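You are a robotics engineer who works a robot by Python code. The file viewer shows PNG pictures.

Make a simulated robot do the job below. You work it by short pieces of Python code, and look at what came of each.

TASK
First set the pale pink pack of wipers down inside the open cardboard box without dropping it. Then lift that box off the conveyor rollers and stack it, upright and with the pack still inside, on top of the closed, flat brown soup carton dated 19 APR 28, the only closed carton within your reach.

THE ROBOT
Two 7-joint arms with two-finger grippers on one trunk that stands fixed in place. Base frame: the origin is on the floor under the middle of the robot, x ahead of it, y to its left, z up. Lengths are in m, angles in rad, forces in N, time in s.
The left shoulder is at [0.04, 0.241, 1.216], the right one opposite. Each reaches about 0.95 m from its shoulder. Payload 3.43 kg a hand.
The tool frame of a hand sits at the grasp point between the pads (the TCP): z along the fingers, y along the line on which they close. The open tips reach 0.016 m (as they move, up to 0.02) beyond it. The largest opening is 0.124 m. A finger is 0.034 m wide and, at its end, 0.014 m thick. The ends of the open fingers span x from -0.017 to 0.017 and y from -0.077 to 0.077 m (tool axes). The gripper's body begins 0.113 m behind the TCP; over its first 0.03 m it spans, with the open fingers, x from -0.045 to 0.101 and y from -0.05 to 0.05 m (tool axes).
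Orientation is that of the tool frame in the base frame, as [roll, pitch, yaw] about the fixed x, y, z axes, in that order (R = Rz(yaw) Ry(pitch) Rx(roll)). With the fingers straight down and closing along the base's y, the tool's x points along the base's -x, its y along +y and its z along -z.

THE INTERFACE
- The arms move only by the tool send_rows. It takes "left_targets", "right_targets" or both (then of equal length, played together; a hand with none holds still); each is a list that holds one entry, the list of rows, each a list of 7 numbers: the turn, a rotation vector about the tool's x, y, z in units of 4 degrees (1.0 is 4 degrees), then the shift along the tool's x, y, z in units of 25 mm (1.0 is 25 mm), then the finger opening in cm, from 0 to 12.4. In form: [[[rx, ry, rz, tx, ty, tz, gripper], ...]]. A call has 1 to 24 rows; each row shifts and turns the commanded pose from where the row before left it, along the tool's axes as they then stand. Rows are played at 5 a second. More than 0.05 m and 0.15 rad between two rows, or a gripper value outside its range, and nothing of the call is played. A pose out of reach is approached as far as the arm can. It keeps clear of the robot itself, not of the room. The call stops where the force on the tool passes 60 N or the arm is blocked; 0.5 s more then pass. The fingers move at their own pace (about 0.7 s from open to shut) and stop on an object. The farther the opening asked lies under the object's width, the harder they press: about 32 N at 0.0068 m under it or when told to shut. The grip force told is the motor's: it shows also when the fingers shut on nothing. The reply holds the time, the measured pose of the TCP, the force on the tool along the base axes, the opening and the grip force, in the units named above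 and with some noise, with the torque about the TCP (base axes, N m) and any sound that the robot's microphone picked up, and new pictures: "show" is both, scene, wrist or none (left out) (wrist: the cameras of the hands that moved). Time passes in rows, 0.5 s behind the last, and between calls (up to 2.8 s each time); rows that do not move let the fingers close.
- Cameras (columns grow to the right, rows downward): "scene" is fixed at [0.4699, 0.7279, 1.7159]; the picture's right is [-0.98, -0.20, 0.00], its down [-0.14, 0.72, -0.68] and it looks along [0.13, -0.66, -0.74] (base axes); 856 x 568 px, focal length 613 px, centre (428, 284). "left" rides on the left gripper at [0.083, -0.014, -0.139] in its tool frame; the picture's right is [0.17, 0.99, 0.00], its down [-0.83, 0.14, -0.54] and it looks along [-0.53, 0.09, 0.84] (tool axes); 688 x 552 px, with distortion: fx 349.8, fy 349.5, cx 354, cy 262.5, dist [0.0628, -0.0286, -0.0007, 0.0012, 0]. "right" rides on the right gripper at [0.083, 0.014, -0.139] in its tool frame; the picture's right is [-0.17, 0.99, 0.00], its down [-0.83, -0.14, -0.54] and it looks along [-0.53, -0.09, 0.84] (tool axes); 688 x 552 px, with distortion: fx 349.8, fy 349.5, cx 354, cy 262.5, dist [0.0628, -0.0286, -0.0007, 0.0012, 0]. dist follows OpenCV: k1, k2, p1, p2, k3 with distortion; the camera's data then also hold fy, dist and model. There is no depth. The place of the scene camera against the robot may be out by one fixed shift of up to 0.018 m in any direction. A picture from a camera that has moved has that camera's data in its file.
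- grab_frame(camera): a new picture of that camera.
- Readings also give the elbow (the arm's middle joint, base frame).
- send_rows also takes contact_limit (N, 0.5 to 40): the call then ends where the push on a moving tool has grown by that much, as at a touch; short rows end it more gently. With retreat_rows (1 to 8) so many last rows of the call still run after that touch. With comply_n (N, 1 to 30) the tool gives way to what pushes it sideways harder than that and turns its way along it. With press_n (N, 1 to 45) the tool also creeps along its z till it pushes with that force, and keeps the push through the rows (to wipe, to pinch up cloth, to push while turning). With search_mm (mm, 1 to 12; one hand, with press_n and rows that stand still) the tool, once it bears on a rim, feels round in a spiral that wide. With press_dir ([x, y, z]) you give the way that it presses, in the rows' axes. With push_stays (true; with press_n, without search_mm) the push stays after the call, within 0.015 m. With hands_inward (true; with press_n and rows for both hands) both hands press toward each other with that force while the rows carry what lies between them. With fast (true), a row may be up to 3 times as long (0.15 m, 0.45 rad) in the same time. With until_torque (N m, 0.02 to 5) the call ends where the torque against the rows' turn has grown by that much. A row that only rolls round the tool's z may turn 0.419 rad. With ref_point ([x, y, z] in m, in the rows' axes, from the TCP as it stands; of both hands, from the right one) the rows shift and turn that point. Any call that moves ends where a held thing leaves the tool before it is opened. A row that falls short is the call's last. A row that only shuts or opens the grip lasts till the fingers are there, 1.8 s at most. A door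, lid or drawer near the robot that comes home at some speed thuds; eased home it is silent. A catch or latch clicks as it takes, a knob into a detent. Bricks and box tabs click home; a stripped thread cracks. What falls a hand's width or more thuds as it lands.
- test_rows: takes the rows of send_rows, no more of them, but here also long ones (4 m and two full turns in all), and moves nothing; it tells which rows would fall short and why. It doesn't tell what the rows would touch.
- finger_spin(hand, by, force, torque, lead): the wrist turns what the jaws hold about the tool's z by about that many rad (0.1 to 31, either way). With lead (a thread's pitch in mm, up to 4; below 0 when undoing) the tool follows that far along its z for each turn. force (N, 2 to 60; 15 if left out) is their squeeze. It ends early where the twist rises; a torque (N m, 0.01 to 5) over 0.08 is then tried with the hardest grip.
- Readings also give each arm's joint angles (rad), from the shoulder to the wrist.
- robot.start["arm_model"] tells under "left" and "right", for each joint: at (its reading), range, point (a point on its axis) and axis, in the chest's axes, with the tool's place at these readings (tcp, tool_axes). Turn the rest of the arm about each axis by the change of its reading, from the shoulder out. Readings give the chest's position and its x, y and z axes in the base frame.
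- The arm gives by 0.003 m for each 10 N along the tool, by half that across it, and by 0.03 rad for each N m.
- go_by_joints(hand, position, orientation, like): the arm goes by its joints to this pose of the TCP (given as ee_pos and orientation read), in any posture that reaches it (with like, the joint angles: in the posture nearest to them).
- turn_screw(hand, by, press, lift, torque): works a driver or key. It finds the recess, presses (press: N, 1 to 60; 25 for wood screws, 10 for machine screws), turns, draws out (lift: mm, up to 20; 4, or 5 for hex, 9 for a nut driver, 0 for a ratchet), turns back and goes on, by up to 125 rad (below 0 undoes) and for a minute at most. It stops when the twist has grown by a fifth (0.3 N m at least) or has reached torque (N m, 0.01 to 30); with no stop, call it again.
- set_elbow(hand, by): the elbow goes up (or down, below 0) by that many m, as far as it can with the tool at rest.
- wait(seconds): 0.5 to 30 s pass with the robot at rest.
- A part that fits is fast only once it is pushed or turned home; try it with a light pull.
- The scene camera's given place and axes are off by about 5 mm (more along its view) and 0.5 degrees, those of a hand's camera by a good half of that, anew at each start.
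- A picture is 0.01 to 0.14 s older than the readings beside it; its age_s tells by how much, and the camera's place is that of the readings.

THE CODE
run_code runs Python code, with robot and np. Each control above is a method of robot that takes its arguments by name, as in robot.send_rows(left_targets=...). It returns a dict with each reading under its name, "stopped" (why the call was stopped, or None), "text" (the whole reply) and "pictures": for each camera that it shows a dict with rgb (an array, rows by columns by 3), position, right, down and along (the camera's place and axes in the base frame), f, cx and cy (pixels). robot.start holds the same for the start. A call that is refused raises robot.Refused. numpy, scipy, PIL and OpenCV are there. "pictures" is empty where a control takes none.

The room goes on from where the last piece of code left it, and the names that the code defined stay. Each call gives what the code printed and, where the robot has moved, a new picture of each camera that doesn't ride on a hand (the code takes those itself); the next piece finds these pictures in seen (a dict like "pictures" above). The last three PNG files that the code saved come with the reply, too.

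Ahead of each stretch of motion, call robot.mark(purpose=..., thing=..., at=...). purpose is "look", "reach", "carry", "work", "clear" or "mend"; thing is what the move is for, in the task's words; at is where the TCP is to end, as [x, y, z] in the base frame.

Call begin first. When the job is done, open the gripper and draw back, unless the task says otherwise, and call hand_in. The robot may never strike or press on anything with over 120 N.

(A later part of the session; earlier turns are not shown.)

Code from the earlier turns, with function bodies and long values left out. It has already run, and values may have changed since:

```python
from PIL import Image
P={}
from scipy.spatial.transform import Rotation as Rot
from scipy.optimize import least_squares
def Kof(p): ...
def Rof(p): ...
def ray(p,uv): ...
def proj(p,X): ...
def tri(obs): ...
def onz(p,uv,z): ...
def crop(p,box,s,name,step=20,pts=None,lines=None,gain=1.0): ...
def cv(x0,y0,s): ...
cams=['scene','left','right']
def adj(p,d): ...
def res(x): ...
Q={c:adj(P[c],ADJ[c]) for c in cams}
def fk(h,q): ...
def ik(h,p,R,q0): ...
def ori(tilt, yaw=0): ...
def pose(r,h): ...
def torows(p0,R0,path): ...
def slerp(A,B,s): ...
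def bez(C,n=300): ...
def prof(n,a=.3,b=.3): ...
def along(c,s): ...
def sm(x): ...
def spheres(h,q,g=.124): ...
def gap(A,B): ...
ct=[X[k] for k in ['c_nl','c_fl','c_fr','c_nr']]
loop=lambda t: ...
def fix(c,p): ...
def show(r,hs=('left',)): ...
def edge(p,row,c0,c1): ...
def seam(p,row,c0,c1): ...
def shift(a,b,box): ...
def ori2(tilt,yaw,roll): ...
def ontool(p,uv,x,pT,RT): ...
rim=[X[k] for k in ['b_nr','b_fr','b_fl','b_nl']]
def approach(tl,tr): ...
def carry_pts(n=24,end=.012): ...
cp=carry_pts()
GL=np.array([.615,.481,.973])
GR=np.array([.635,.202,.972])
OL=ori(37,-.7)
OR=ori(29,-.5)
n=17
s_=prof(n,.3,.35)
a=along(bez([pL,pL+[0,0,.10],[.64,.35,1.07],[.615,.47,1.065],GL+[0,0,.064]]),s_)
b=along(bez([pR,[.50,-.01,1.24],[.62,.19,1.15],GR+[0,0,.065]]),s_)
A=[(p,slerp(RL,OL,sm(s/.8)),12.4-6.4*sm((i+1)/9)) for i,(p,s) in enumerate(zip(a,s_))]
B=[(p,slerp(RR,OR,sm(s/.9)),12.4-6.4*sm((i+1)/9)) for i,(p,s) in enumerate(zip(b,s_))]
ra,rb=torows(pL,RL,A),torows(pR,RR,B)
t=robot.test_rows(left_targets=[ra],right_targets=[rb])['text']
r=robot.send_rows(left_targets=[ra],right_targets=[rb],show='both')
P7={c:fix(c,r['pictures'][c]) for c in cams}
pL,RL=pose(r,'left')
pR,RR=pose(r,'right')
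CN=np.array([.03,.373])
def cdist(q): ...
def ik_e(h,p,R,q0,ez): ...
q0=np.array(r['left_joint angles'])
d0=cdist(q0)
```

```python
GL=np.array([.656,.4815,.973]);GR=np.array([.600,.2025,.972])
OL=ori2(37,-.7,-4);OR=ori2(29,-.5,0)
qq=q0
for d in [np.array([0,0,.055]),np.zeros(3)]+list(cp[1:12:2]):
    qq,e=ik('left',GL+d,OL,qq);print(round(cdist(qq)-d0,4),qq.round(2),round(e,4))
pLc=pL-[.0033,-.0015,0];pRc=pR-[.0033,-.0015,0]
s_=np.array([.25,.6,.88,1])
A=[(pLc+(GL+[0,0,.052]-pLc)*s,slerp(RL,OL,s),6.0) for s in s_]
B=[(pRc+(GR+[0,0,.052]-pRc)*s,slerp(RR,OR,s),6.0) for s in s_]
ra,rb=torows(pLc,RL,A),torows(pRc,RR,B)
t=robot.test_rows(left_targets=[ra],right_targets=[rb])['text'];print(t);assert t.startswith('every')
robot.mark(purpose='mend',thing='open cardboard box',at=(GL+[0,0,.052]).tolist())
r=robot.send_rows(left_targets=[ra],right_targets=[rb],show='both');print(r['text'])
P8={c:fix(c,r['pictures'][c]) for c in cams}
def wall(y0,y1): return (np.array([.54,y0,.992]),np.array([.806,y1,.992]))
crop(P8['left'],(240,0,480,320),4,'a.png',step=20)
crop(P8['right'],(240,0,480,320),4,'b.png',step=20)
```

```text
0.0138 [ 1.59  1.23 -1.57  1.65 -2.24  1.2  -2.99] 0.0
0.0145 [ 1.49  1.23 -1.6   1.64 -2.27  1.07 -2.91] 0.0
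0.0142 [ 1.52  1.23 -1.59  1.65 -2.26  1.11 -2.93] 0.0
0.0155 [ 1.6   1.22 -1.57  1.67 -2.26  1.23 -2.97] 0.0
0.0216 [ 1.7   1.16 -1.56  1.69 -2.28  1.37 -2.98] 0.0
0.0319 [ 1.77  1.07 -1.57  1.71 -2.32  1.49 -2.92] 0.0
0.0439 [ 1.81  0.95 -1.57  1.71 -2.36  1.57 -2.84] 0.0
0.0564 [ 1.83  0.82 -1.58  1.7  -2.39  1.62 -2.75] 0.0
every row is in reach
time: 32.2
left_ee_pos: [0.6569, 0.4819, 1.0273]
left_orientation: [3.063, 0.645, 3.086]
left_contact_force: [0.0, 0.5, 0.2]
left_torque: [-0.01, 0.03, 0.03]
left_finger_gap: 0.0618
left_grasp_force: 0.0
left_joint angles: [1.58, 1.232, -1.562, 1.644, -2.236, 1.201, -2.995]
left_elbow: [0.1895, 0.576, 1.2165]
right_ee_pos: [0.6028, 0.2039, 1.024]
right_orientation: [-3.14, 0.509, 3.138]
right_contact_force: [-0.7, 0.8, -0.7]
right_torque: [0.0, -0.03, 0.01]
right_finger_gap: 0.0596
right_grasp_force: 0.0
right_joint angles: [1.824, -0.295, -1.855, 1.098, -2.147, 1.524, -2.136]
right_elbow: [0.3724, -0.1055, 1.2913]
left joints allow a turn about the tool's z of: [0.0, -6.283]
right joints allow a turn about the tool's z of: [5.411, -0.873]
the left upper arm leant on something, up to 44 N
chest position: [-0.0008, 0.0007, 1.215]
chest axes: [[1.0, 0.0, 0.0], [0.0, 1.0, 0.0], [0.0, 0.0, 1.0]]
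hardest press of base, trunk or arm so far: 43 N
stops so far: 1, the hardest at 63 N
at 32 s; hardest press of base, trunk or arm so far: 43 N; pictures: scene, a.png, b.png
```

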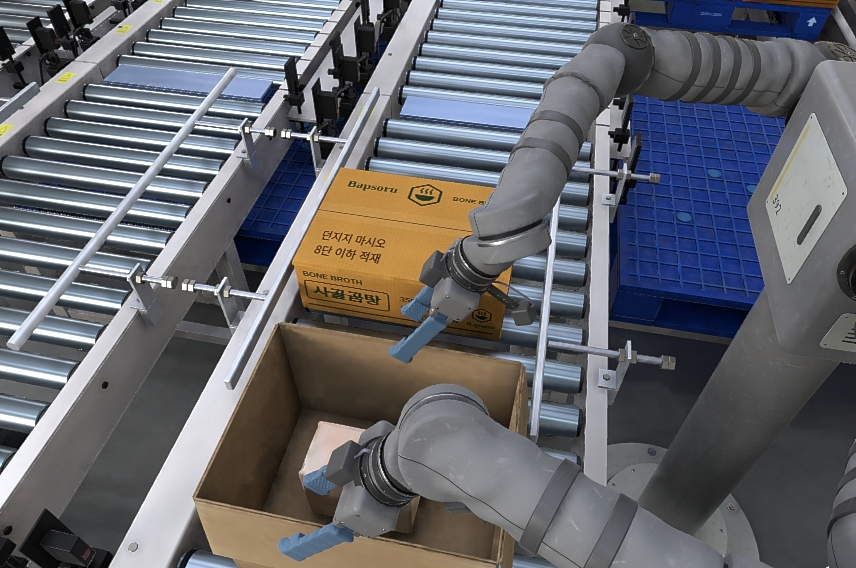

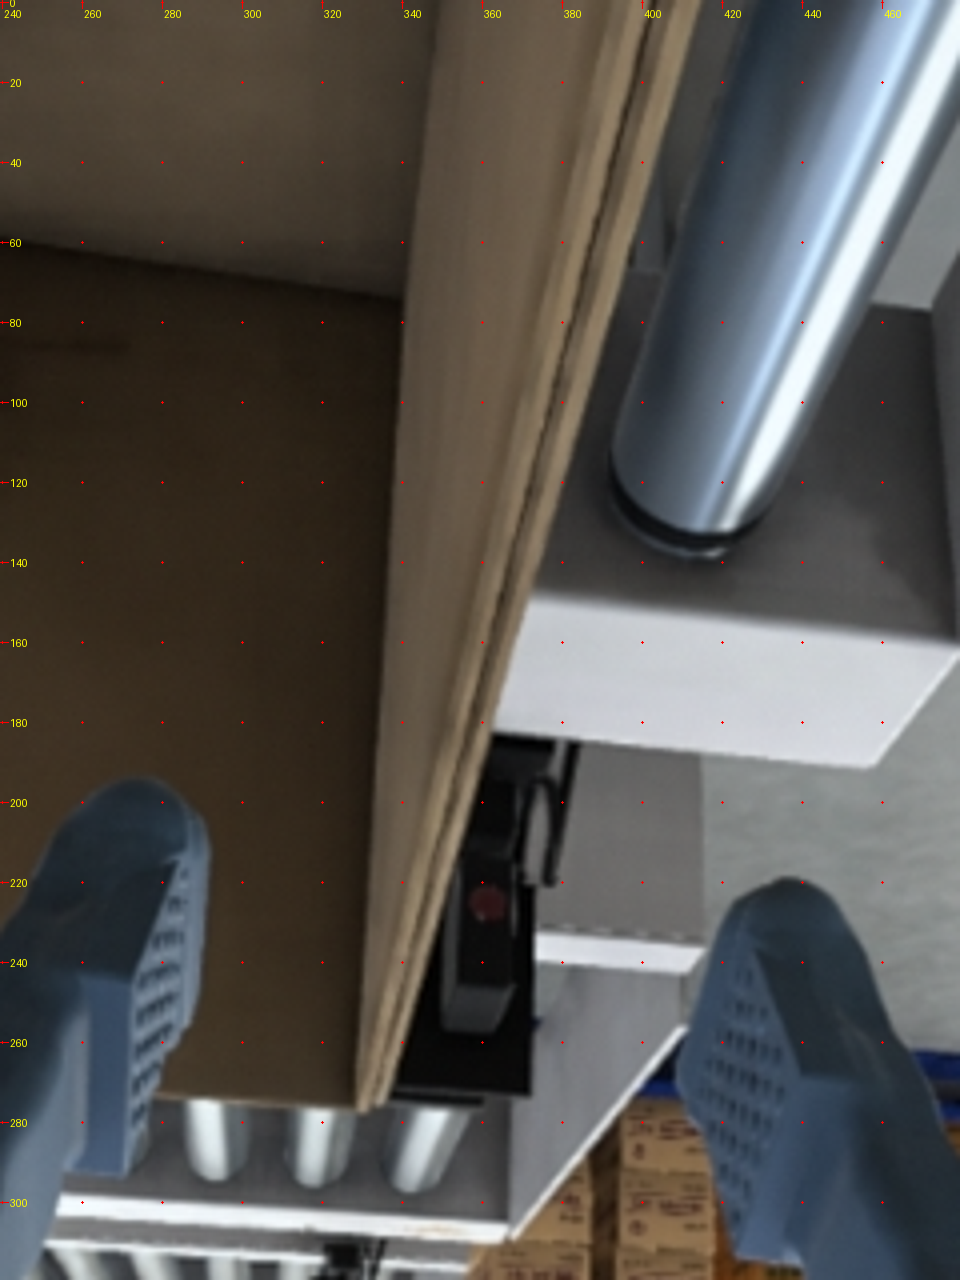

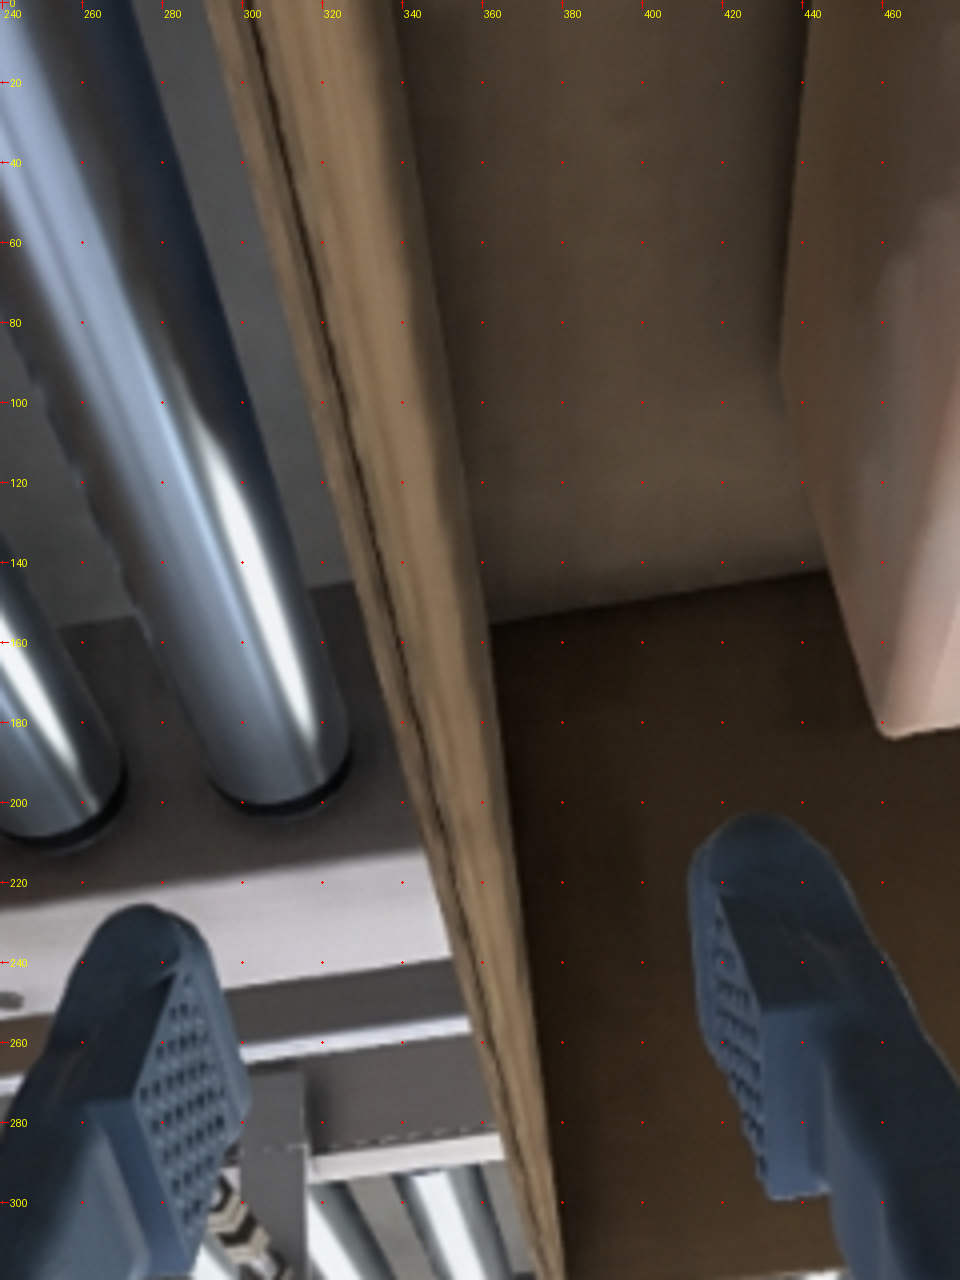

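```python
C4=cv(240,0,4)
for c,L in dict(left=[(652,0),(600,210),(520,515),(430,860),(372,1100),(700,0),(535,590),(606,0),(485,560)],right=[(246,0),(325,330),(400,650),(490,1040),(205,0),(355,590)]).items():
    for a_ in L: print(c,a_,onz(P8[c],C4(*a_),.992),onz(r['pictures'][c],C4(*a_),.992)[1].round(4))
pL,RL=pose(r,'left');pR,RR=pose(r,'right')
for c,(pp_,RR_),L in [('left',(pL,RL),[(130,1174),(740,1256)]),('right',(pR,RR),[(134,1100),(767,1004)])]:
    x=-.012 if c=='left' else .012
    print(c,[ontool(P8[c],C4(*a_),x,pp_,RR_) for a_ in L],[ontool(r['pictures'][c],C4(*a_),x,pp_,RR_) for a_ in L])
```

```text
left (652, 0) [0.569 0.482 0.992] 0.4821
left (600, 210) [0.5839 0.4819 0.992 ] 0.482
left (520, 515) [0.6164 0.4814 0.992 ] 0.4814
left (430, 860) [0.6886 0.4802 0.992 ] 0.4802
left (372, 1100) [0.8045 0.4793 0.992 ] 0.4793
left (700, 0) [0.5686 0.4851 0.992 ] 0.4851
left (535, 590) [0.627  0.4847 0.992 ] 0.4848
left (606, 0) [0.5695 0.4791 0.992 ] 0.4792
left (485, 560) [0.6233 0.4789 0.992 ] 0.479
right (246, 0) [0.511  0.2045 0.992 ] 0.2045
right (325, 330) [0.5362 0.2042 0.992 ] 0.2042
right (400, 650) [0.5748 0.2037 0.992 ] 0.2035
right (490, 1040) [0.6672 0.202  0.992 ] 0.2015
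right (205, 0) [0.5104 0.2016 0.992 ] 0.2017
right (355, 590) [0.5653 0.2006 0.992 ] 0.2004
left [array([-0.012 , -0.0331, -0.0232]), array([-0.012 ,  0.0325, -0.024 ])] [array([-0.012 , -0.0333, -0.0219]), array([-0.012 ,  0.0336, -0.0224])]
right [array([ 0.012 , -0.031 , -0.0279]), array([ 0.012 ,  0.0322, -0.0262])] [array([ 0.012 , -0.0302, -0.0289]), array([ 0.012 ,  0.0312, -0.0278])]
at 32 s; hardest press of base, trunk or arm so far: 43 N; pictures: none, as the robot has not moved
```

```python
GL=np.array([.657,.4815,.972]);GR=np.array([.602,.2015,.970])
OR=ori2(29,-.8,0)
s_=prof(5)
A=[(pL+(GL-pL)*s,RL,6.0) for s in s_]
B=[(pR+(GR-pR)*s,slerp(RR,OR,s),6.0) for s in s_]
ra,rb=torows(pL,RL,A),torows(pR,RR,B)
robot.mark(purpose='reach',thing='open cardboard box',at=GR.tolist())
r=robot.send_rows(left_targets=[ra],right_targets=[rb],contact_limit=6,show='both');print(r['text'])
cc,d=shift(P8['scene'],r['pictures']['scene'],(185,440,250,530));print(cc,d)
if r['stopped'] is None and np.abs(d).max()<1 and 'leant' not in r['text']:
    z=[[[0,0,0,0,0,0,0.0]]]
    r=robot.send_rows(left_targets=z,right_targets=z,show='both');print(r['text'])
P9={c:fix(c,r['pictures'][c]) for c in cams}
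crop(P9['left'],(0,0,688,552),2,'a.png',step=50)
crop(P9['right'],(0,0,688,552),2,'b.png',step=50)
```

```text
time: 34.9
left_ee_pos: [0.6575, 0.481, 0.9732]
left_orientation: [3.063, 0.645, 3.086]
left_contact_force: [0.3, -0.6, -0.9]
left_torque: [0.03, 0.03, -0.01]
left_finger_gap: 0.0618
left_grasp_force: 0.0
left_joint angles: [1.475, 1.223, -1.578, 1.635, -2.264, 1.075, -2.908]
left_elbow: [0.1924, 0.5753, 1.1995]
right_ee_pos: [0.6014, 0.2019, 0.9699]
right_orientation: [-3.138, 0.499, 3.129]
right_contact_force: [-0.2, 0.9, -0.6]
right_torque: [-0.01, 0.0, 0.02]
right_finger_gap: 0.0596
right_grasp_force: 0.1
right_joint angles: [1.737, -0.304, -1.909, 1.096, -2.183, 1.464, -2.066]
right_elbow: [0.3761, -0.1025, 1.2624]
left joints allow a turn about the tool's z of: [0.175, -6.283]
right joints allow a turn about the tool's z of: [5.236, -1.047]
chest position: [-0.0008, 0.0007, 1.215]
chest axes: [[1.0, 0.0, 0.0], [0.0, 1.0, 0.0], [0.0, 0.0, 1.0]]
hardest press of base, trunk or arm so far: 43 N
stops so far: 1, the hardest at 63 N
1.0 [ 0.0176 -0.0201]
time: 36.1
left_ee_pos: [0.6568, 0.4828, 0.9723]
left_orientation: [3.053, 0.643, 3.082]
left_contact_force: [0.5, 2.1, 0.1]
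left_mean force: [0.15, 0.75, -0.06]
left_torque: [0.01, -0.01, 0.02]
left_finger_gap: 0.0117
left_grasp_force: 32.1
left_joint angles: [1.477, 1.222, -1.58, 1.634, -2.272, 1.08, -2.908]
left_elbow: [0.1927, 0.5764, 1.2012]
right_ee_pos: [0.6013, 0.2016, 0.9695]
right_orientation: [-3.135, 0.499, 3.132]
right_contact_force: [-0.4, -1.1, -0.9]
right_mean force: [-0.21, -0.54, -0.2]
right_torque: [-0.1, 0.01, 0.09]
right_finger_gap: 0.0106
right_grasp_force: 31.8
right_joint angles: [1.737, -0.302, -1.909, 1.098, -2.182, 1.463, -2.068]
right_elbow: [0.3781, -0.1039, 1.2653]
left joints allow a turn about the tool's z of: [0.175, -6.283]
right joints allow a turn about the tool's z of: [5.236, -1.047]
chest position: [-0.0008, 0.0008, 1.215]
chest axes: [[1.0, 0.0001, 0.0], [-0.0001, 1.0, -0.0001], [0.0, 0.0001, 1.0]]
hardest press of base, trunk or arm so far: 43 N
stops so far: 1, the hardest at 63 N
at 36 s; hardest press of base, trunk or arm so far: 43 N; pictures: scene, a.png, b.png
```

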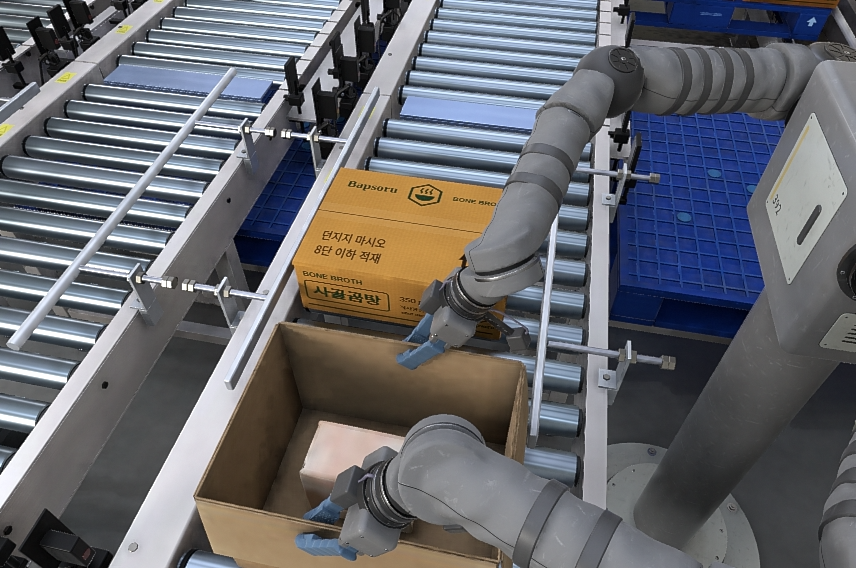

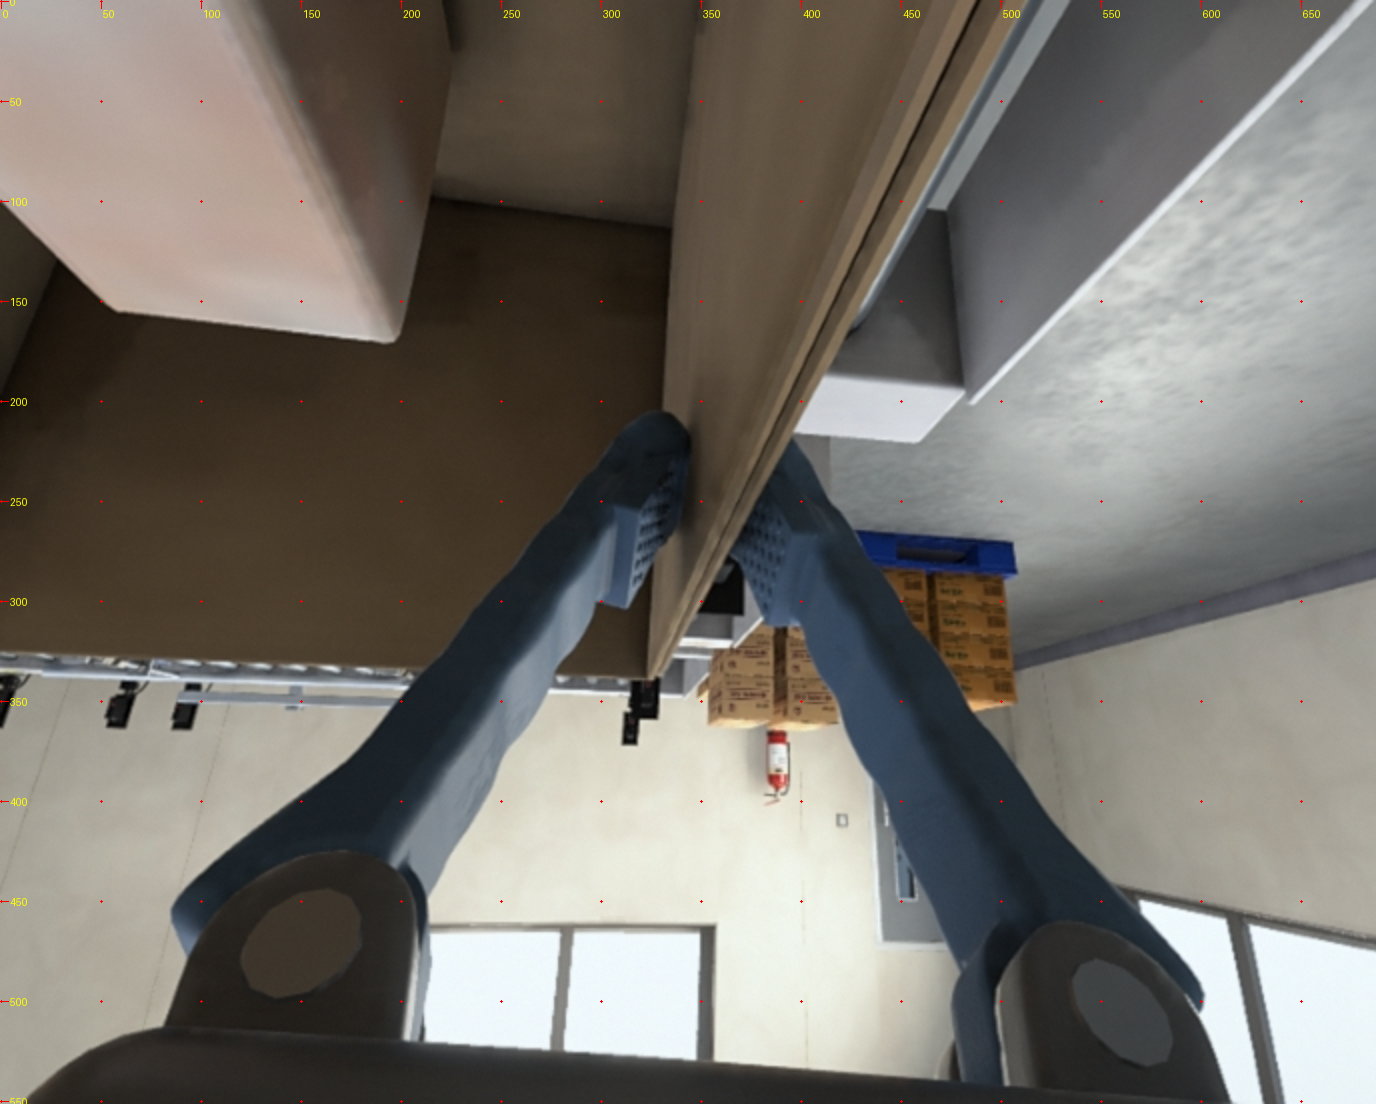

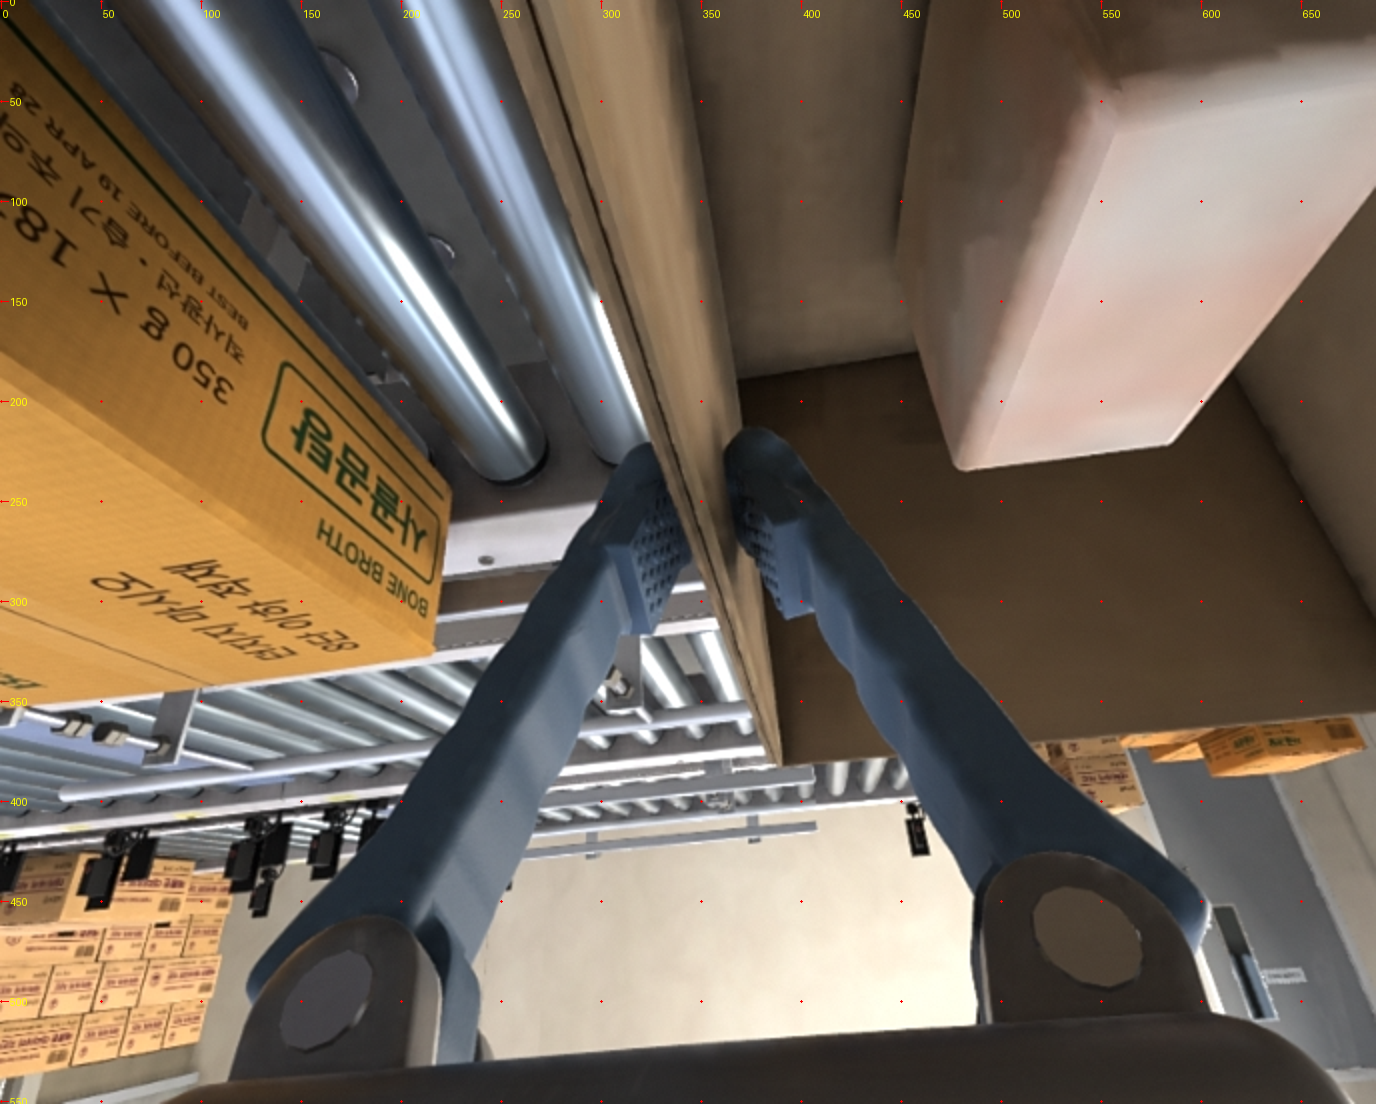

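```python
pL0,_=pose(r,'left');pR0,_=pose(r,'right')
RLc=Rot.from_euler('xyz',[3.054,.644,3.082]).as_matrix();RRc=Rot.from_euler('xyz',[3.142,.5,3.127]).as_matrix()
def both(ds,g=0.0,extraL=np.zeros(3),extraR=np.zeros(3)):
    n=len(ds);z=np.zeros(3)
    return dict(left_targets=[torows(z,RLc,[(d+extraL*(i+1)/n,RLc,g) for i,d in enumerate(ds)])],right_targets=[torows(z,RRc,[(d+extraR*(i+1)/n,RRc,g) for i,d in enumerate(ds)])])
DEL=np.array([.0517,-.5141,.132])
L1_=np.array([.002,-.006,.04])
d1=along(bez([[0,0,0],[0,0,.02],L1_]),prof(5,.5,.3))
def leg2(a): return along(bez([a,a+[.003,-.03,.09],[.015,-.12,.20],[.035,-.30,.165],[.052,-.5,.18],DEL+[0,0,.02]]),prof(22,.27,.33))
d2=leg2(L1_);print(d2[7:])
t=robot.test_rows(**both(list(d1[1::2])+list(d2)))['text'];print(t);assert t.startswith('every')
robot.mark(purpose='carry',thing='open cardboard box',at=(pR0+DEL).tolist())
r=robot.send_rows(**both(d1),show='both');print(r['text'])
for c in ('left','right'):
    Image.fromarray(np.hstack([P9[c]['rgb'],r['pictures'][c]['rgb']])).save(c+'.png')
```

```text
[[ 0.0174 -0.1471  0.1555]
 [ 0.0208 -0.1791  0.1621]
 [ 0.0242 -0.2114  0.1666]
 [ 0.0275 -0.2439  0.1695]
 [ 0.0308 -0.2765  0.1712]
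 [ 0.034  -0.3092  0.1721]
 [ 0.0371 -0.3418  0.1721]
 [ 0.0402 -0.3745  0.1716]
 [ 0.0432 -0.4067  0.1704]
 [ 0.0459 -0.437   0.1687]
 [ 0.0481 -0.4639  0.1664]
 [ 0.0499 -0.4862  0.1633]
 [ 0.0511 -0.5026  0.1594]
 [ 0.0517 -0.5119  0.1547]
 [ 0.0517 -0.5141  0.152 ]]
every row is in reach
time: 37.8
left_ee_pos: [0.6591, 0.4762, 1.011]
left_orientation: [3.06, 0.645, 3.082]
left_contact_force: [0.4, -0.3, -1.1]
left_torque: [-0.17, 0.02, -0.06]
left_finger_gap: 0.0117
left_grasp_force: 32.4
left_joint angles: [1.573, 1.218, -1.599, 1.646, -2.246, 1.161, -2.95]
left_elbow: [0.1943, 0.5736, 1.2152]
right_ee_pos: [0.6028, 0.1943, 1.0105]
right_orientation: [-3.133, 0.499, 3.133]
right_contact_force: [-1.6, 0.7, -3.6]
right_torque: [-0.31, 0.11, 0.24]
right_finger_gap: 0.0106
right_grasp_force: 32.3
right_joint angles: [1.813, -0.276, -1.88, 1.126, -2.14, 1.503, -2.112]
right_elbow: [0.3768, -0.111, 1.2894]
left joints allow a turn about the tool's z of: [0.0, -6.283]
right joints allow a turn about the tool's z of: [5.411, -0.873]
chest position: [-0.0006, 0.0008, 1.215]
chest axes: [[1.0, 0.0, -0.0002], [0.0, 1.0, -0.0001], [0.0002, 0.0001, 1.0]]
hardest press of base, trunk or arm so far: 43 N
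stops so far: 1, the hardest at 63 N
at 38 s; hardest press of base, trunk or arm so far: 43 N; pictures: scene, left.png, right.png
```

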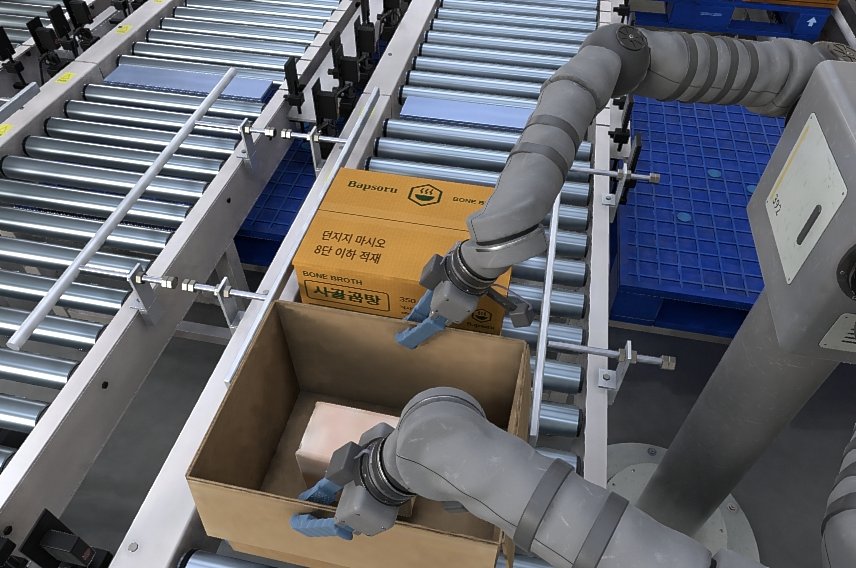

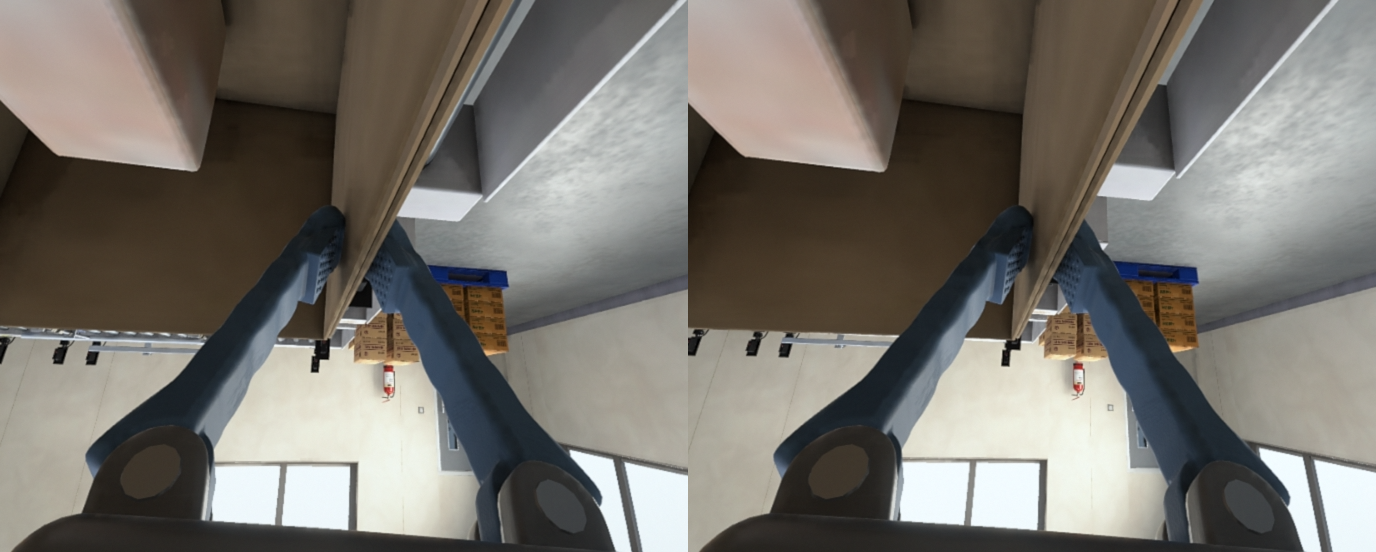

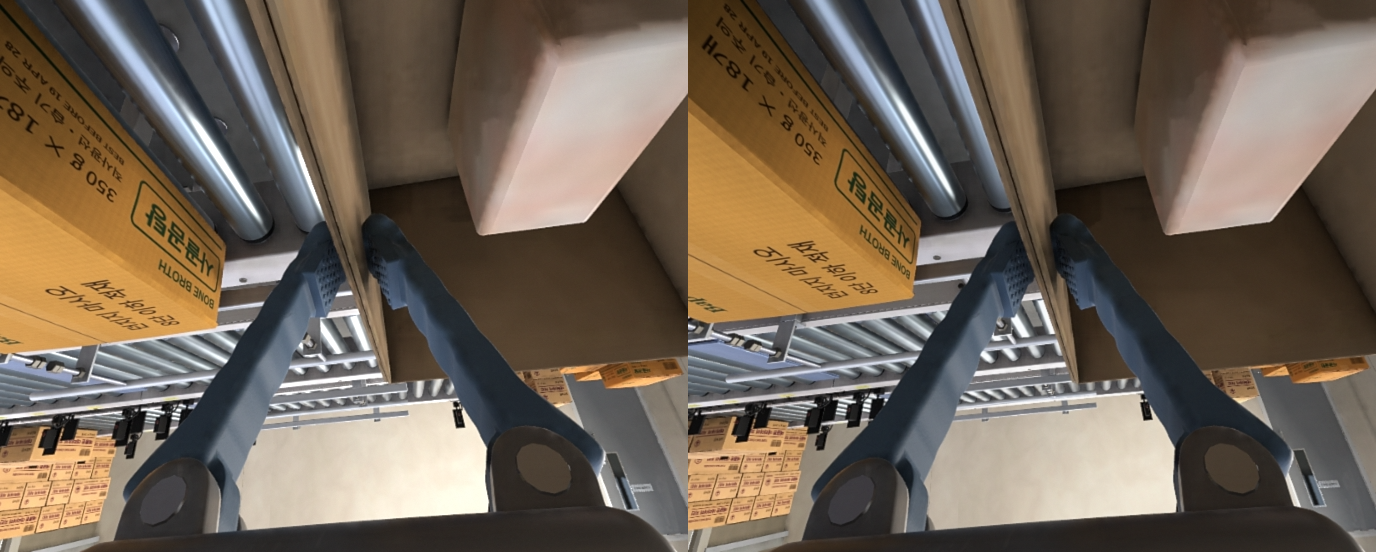

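```python
kw=both(d2-L1_,extraL=np.array([0,0,.001]))
qr=np.array(r['right_joint angles'])
for d in d2: qr,e=ik('right',pR0+d,RRc,qr)
print('right elbow at the end',fk('right',qr)[2][3],qr)
t=robot.test_rows(**kw)['text'];print(t);assert t.startswith('every') and qr[1]<1.05
robot.mark(purpose='carry',thing='open cardboard box',at=(pR0+DEL).tolist())
r=robot.send_rows(**kw,show='both');print(r['text'])
dL=pose(r,'left')[0]-pL0;dR=pose(r,'right')[0]-pR0;print(dL,dR)
P10={c:fix(c,r['pictures'][c]) for c in cams}
rim2=[p+(dL+dR)/2 for p in rim]
crop(P10['scene'],(230,0,590,360),4,'a.png',lines=loop(rim2)+loop(ct))
Image.fromarray(np.hstack([P10['left']['rgb'],P10['right']['rgb']])).save('b.png')
```

```text
right elbow at the end [ 0.2664 -0.5085  1.3277] [ 2.0773  0.8945 -1.9473  1.6773 -2.0225  1.4286 -2.7471]
every row is in reach
time: 42.7
left_ee_pos: [0.7083, -0.0316, 1.125]
left_orientation: [3.06, 0.642, 3.084]
left_contact_force: [1.0, -2.7, -2.4]
left_torque: [-0.09, 0.06, 0.01]
left_finger_gap: 0.0117
left_grasp_force: 32.7
left_joint angles: [1.833, 0.103, -1.672, 1.26, -2.412, 1.646, -2.461]
left_elbow: [0.3936, 0.2459, 1.3068]
right_ee_pos: [0.6509, -0.3123, 1.1212]
right_orientation: [3.137, 0.504, 3.125]
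right_contact_force: [-0.4, 1.2, -3.9]
right_torque: [-0.2, 0.04, 0.39]
right_finger_gap: 0.0106
right_grasp_force: 32.0
right_joint angles: [2.073, 0.904, -1.939, 1.688, -2.028, 1.428, -2.744]
right_elbow: [0.2647, -0.51, 1.3235]
left joints allow a turn about the tool's z of: [0.698, -5.585]
right joints allow a turn about the tool's z of: [6.283, -0.349]
chest position: [-0.0006, 0.0007, 1.215]
chest axes: [[1.0, 0.0001, -0.0002], [-0.0001, 1.0, 0.0], [0.0002, 0.0, 1.0]]
hardest press of base, trunk or arm so far: 43 N
stops so far: 1, the hardest at 63 N
[ 0.0515 -0.5144  0.1527] [ 0.0496 -0.5139  0.1517]
at 43 s; hardest press of base, trunk or arm so far: 43 N; pictures: scene, a.png, b.png
```

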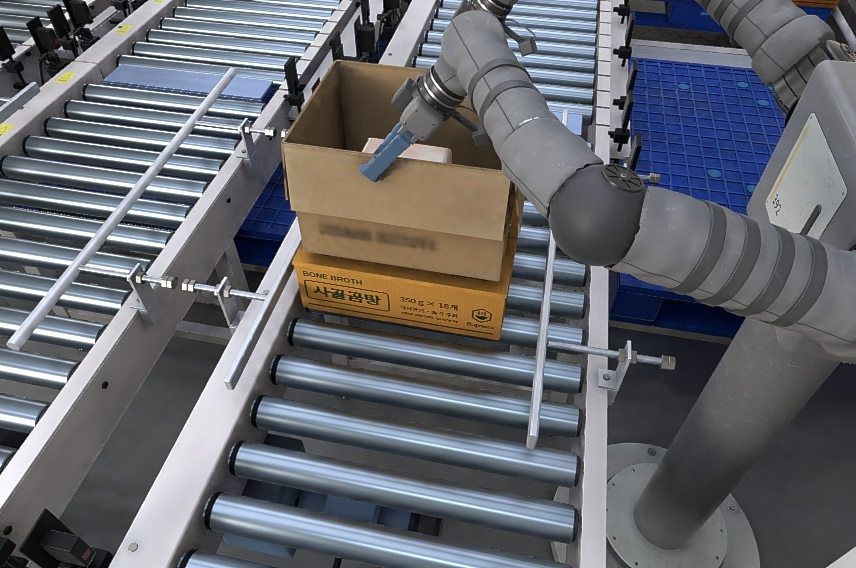

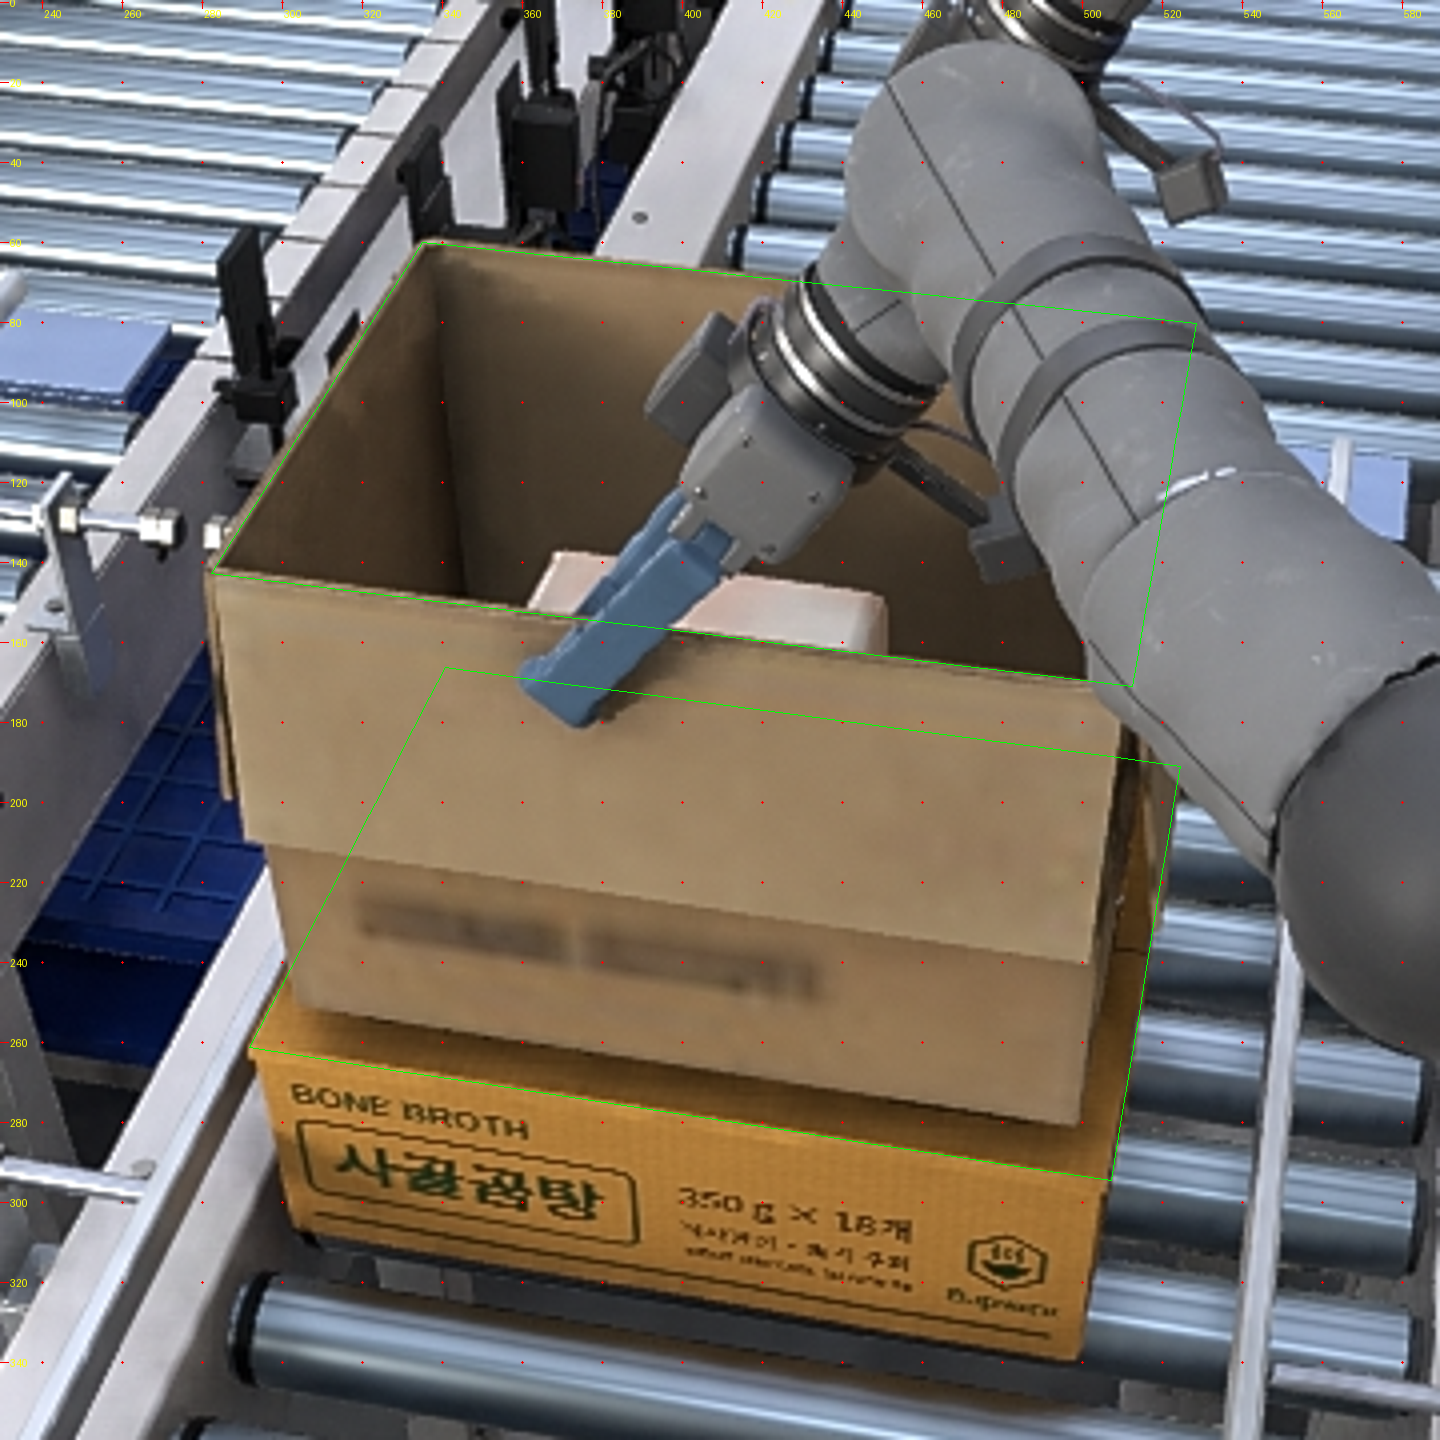

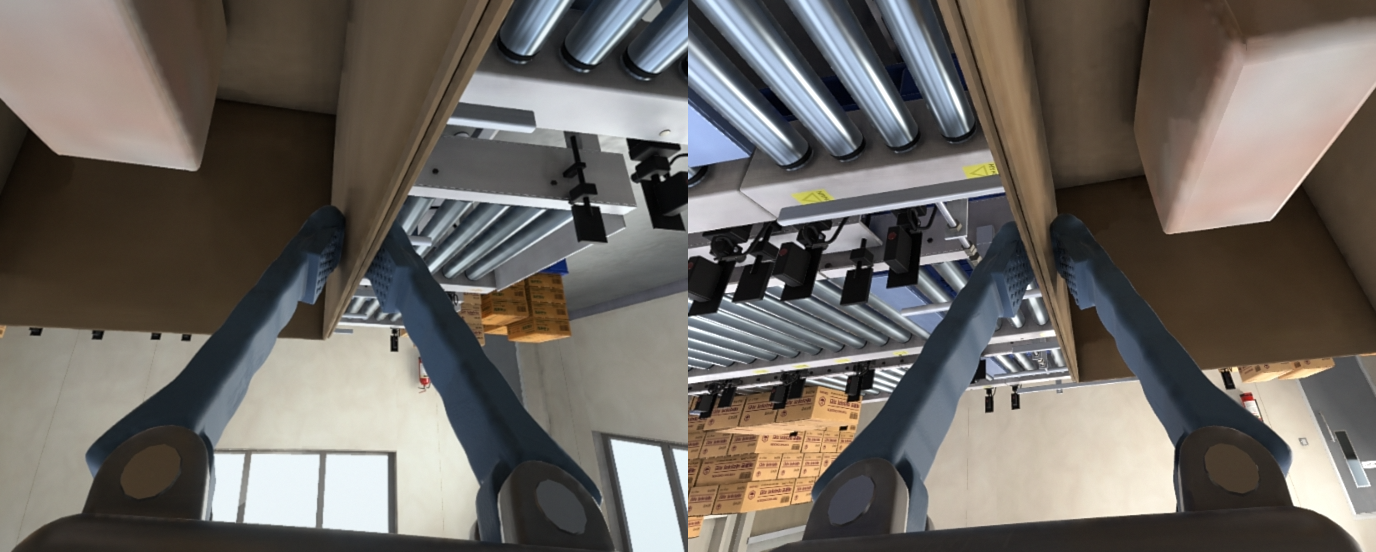

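```python
ds=[np.array([0,0,-.003*(i+1)]) for i in range(11)]
robot.mark(purpose='carry',thing='open cardboard box',at=(pR0+DEL).tolist())
r=robot.send_rows(**both(ds),contact_limit=4,show='both');print(r['text'])
dL=pose(r,'left')[0]-pL0;dR=pose(r,'right')[0]-pR0;print(dL,dR)
P11={c:fix(c,r['pictures'][c]) for c in cams}
crop(P11['scene'],(230,0,590,360),4,'a.png')
```

```text
time: 45.0
left_ee_pos: [0.7078, -0.0314, 1.1051]
left_orientation: [3.061, 0.643, 3.082]
left_contact_force: [0.4, 0.0, 1.2]
left_torque: [-0.11, -0.02, -0.07]
left_finger_gap: 0.0117
left_grasp_force: 32.1
left_joint angles: [1.808, 0.108, -1.686, 1.283, -2.428, 1.621, -2.426]
left_elbow: [0.3998, 0.2491, 1.2972]
right_ee_pos: [0.6519, -0.3136, 1.1044]
right_orientation: [3.14, 0.503, 3.125]
right_contact_force: [-1.0, -0.5, -3.5]
right_torque: [-0.29, 0.05, 0.29]
right_finger_gap: 0.0106
right_grasp_force: 32.1
right_joint angles: [2.044, 0.909, -1.944, 1.703, -2.049, 1.4, -2.712]
right_elbow: [0.2663, -0.5117, 1.3181]
left joints allow a turn about the tool's z of: [0.698, -5.585]
right joints allow a turn about the tool's z of: [6.109, -0.349]
chest position: [-0.0007, 0.0006, 1.215]
chest axes: [[1.0, 0.0001, -0.0001], [-0.0001, 1.0, 0.0], [0.0001, 0.0, 1.0]]
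hardest press of base, trunk or arm so far: 43 N
stops so far: 1, the hardest at 63 N
stopped in row 9 (left hand): the force on the tool changed by as much as was asked; the commanded pose now lies on the row's line, as far along as the tool got
[ 0.051  -0.5142  0.1328] [ 0.0506 -0.5152  0.1349]
at 45 s; hardest press of base, trunk or arm so far: 43 N; pictures: scene, a.png
```

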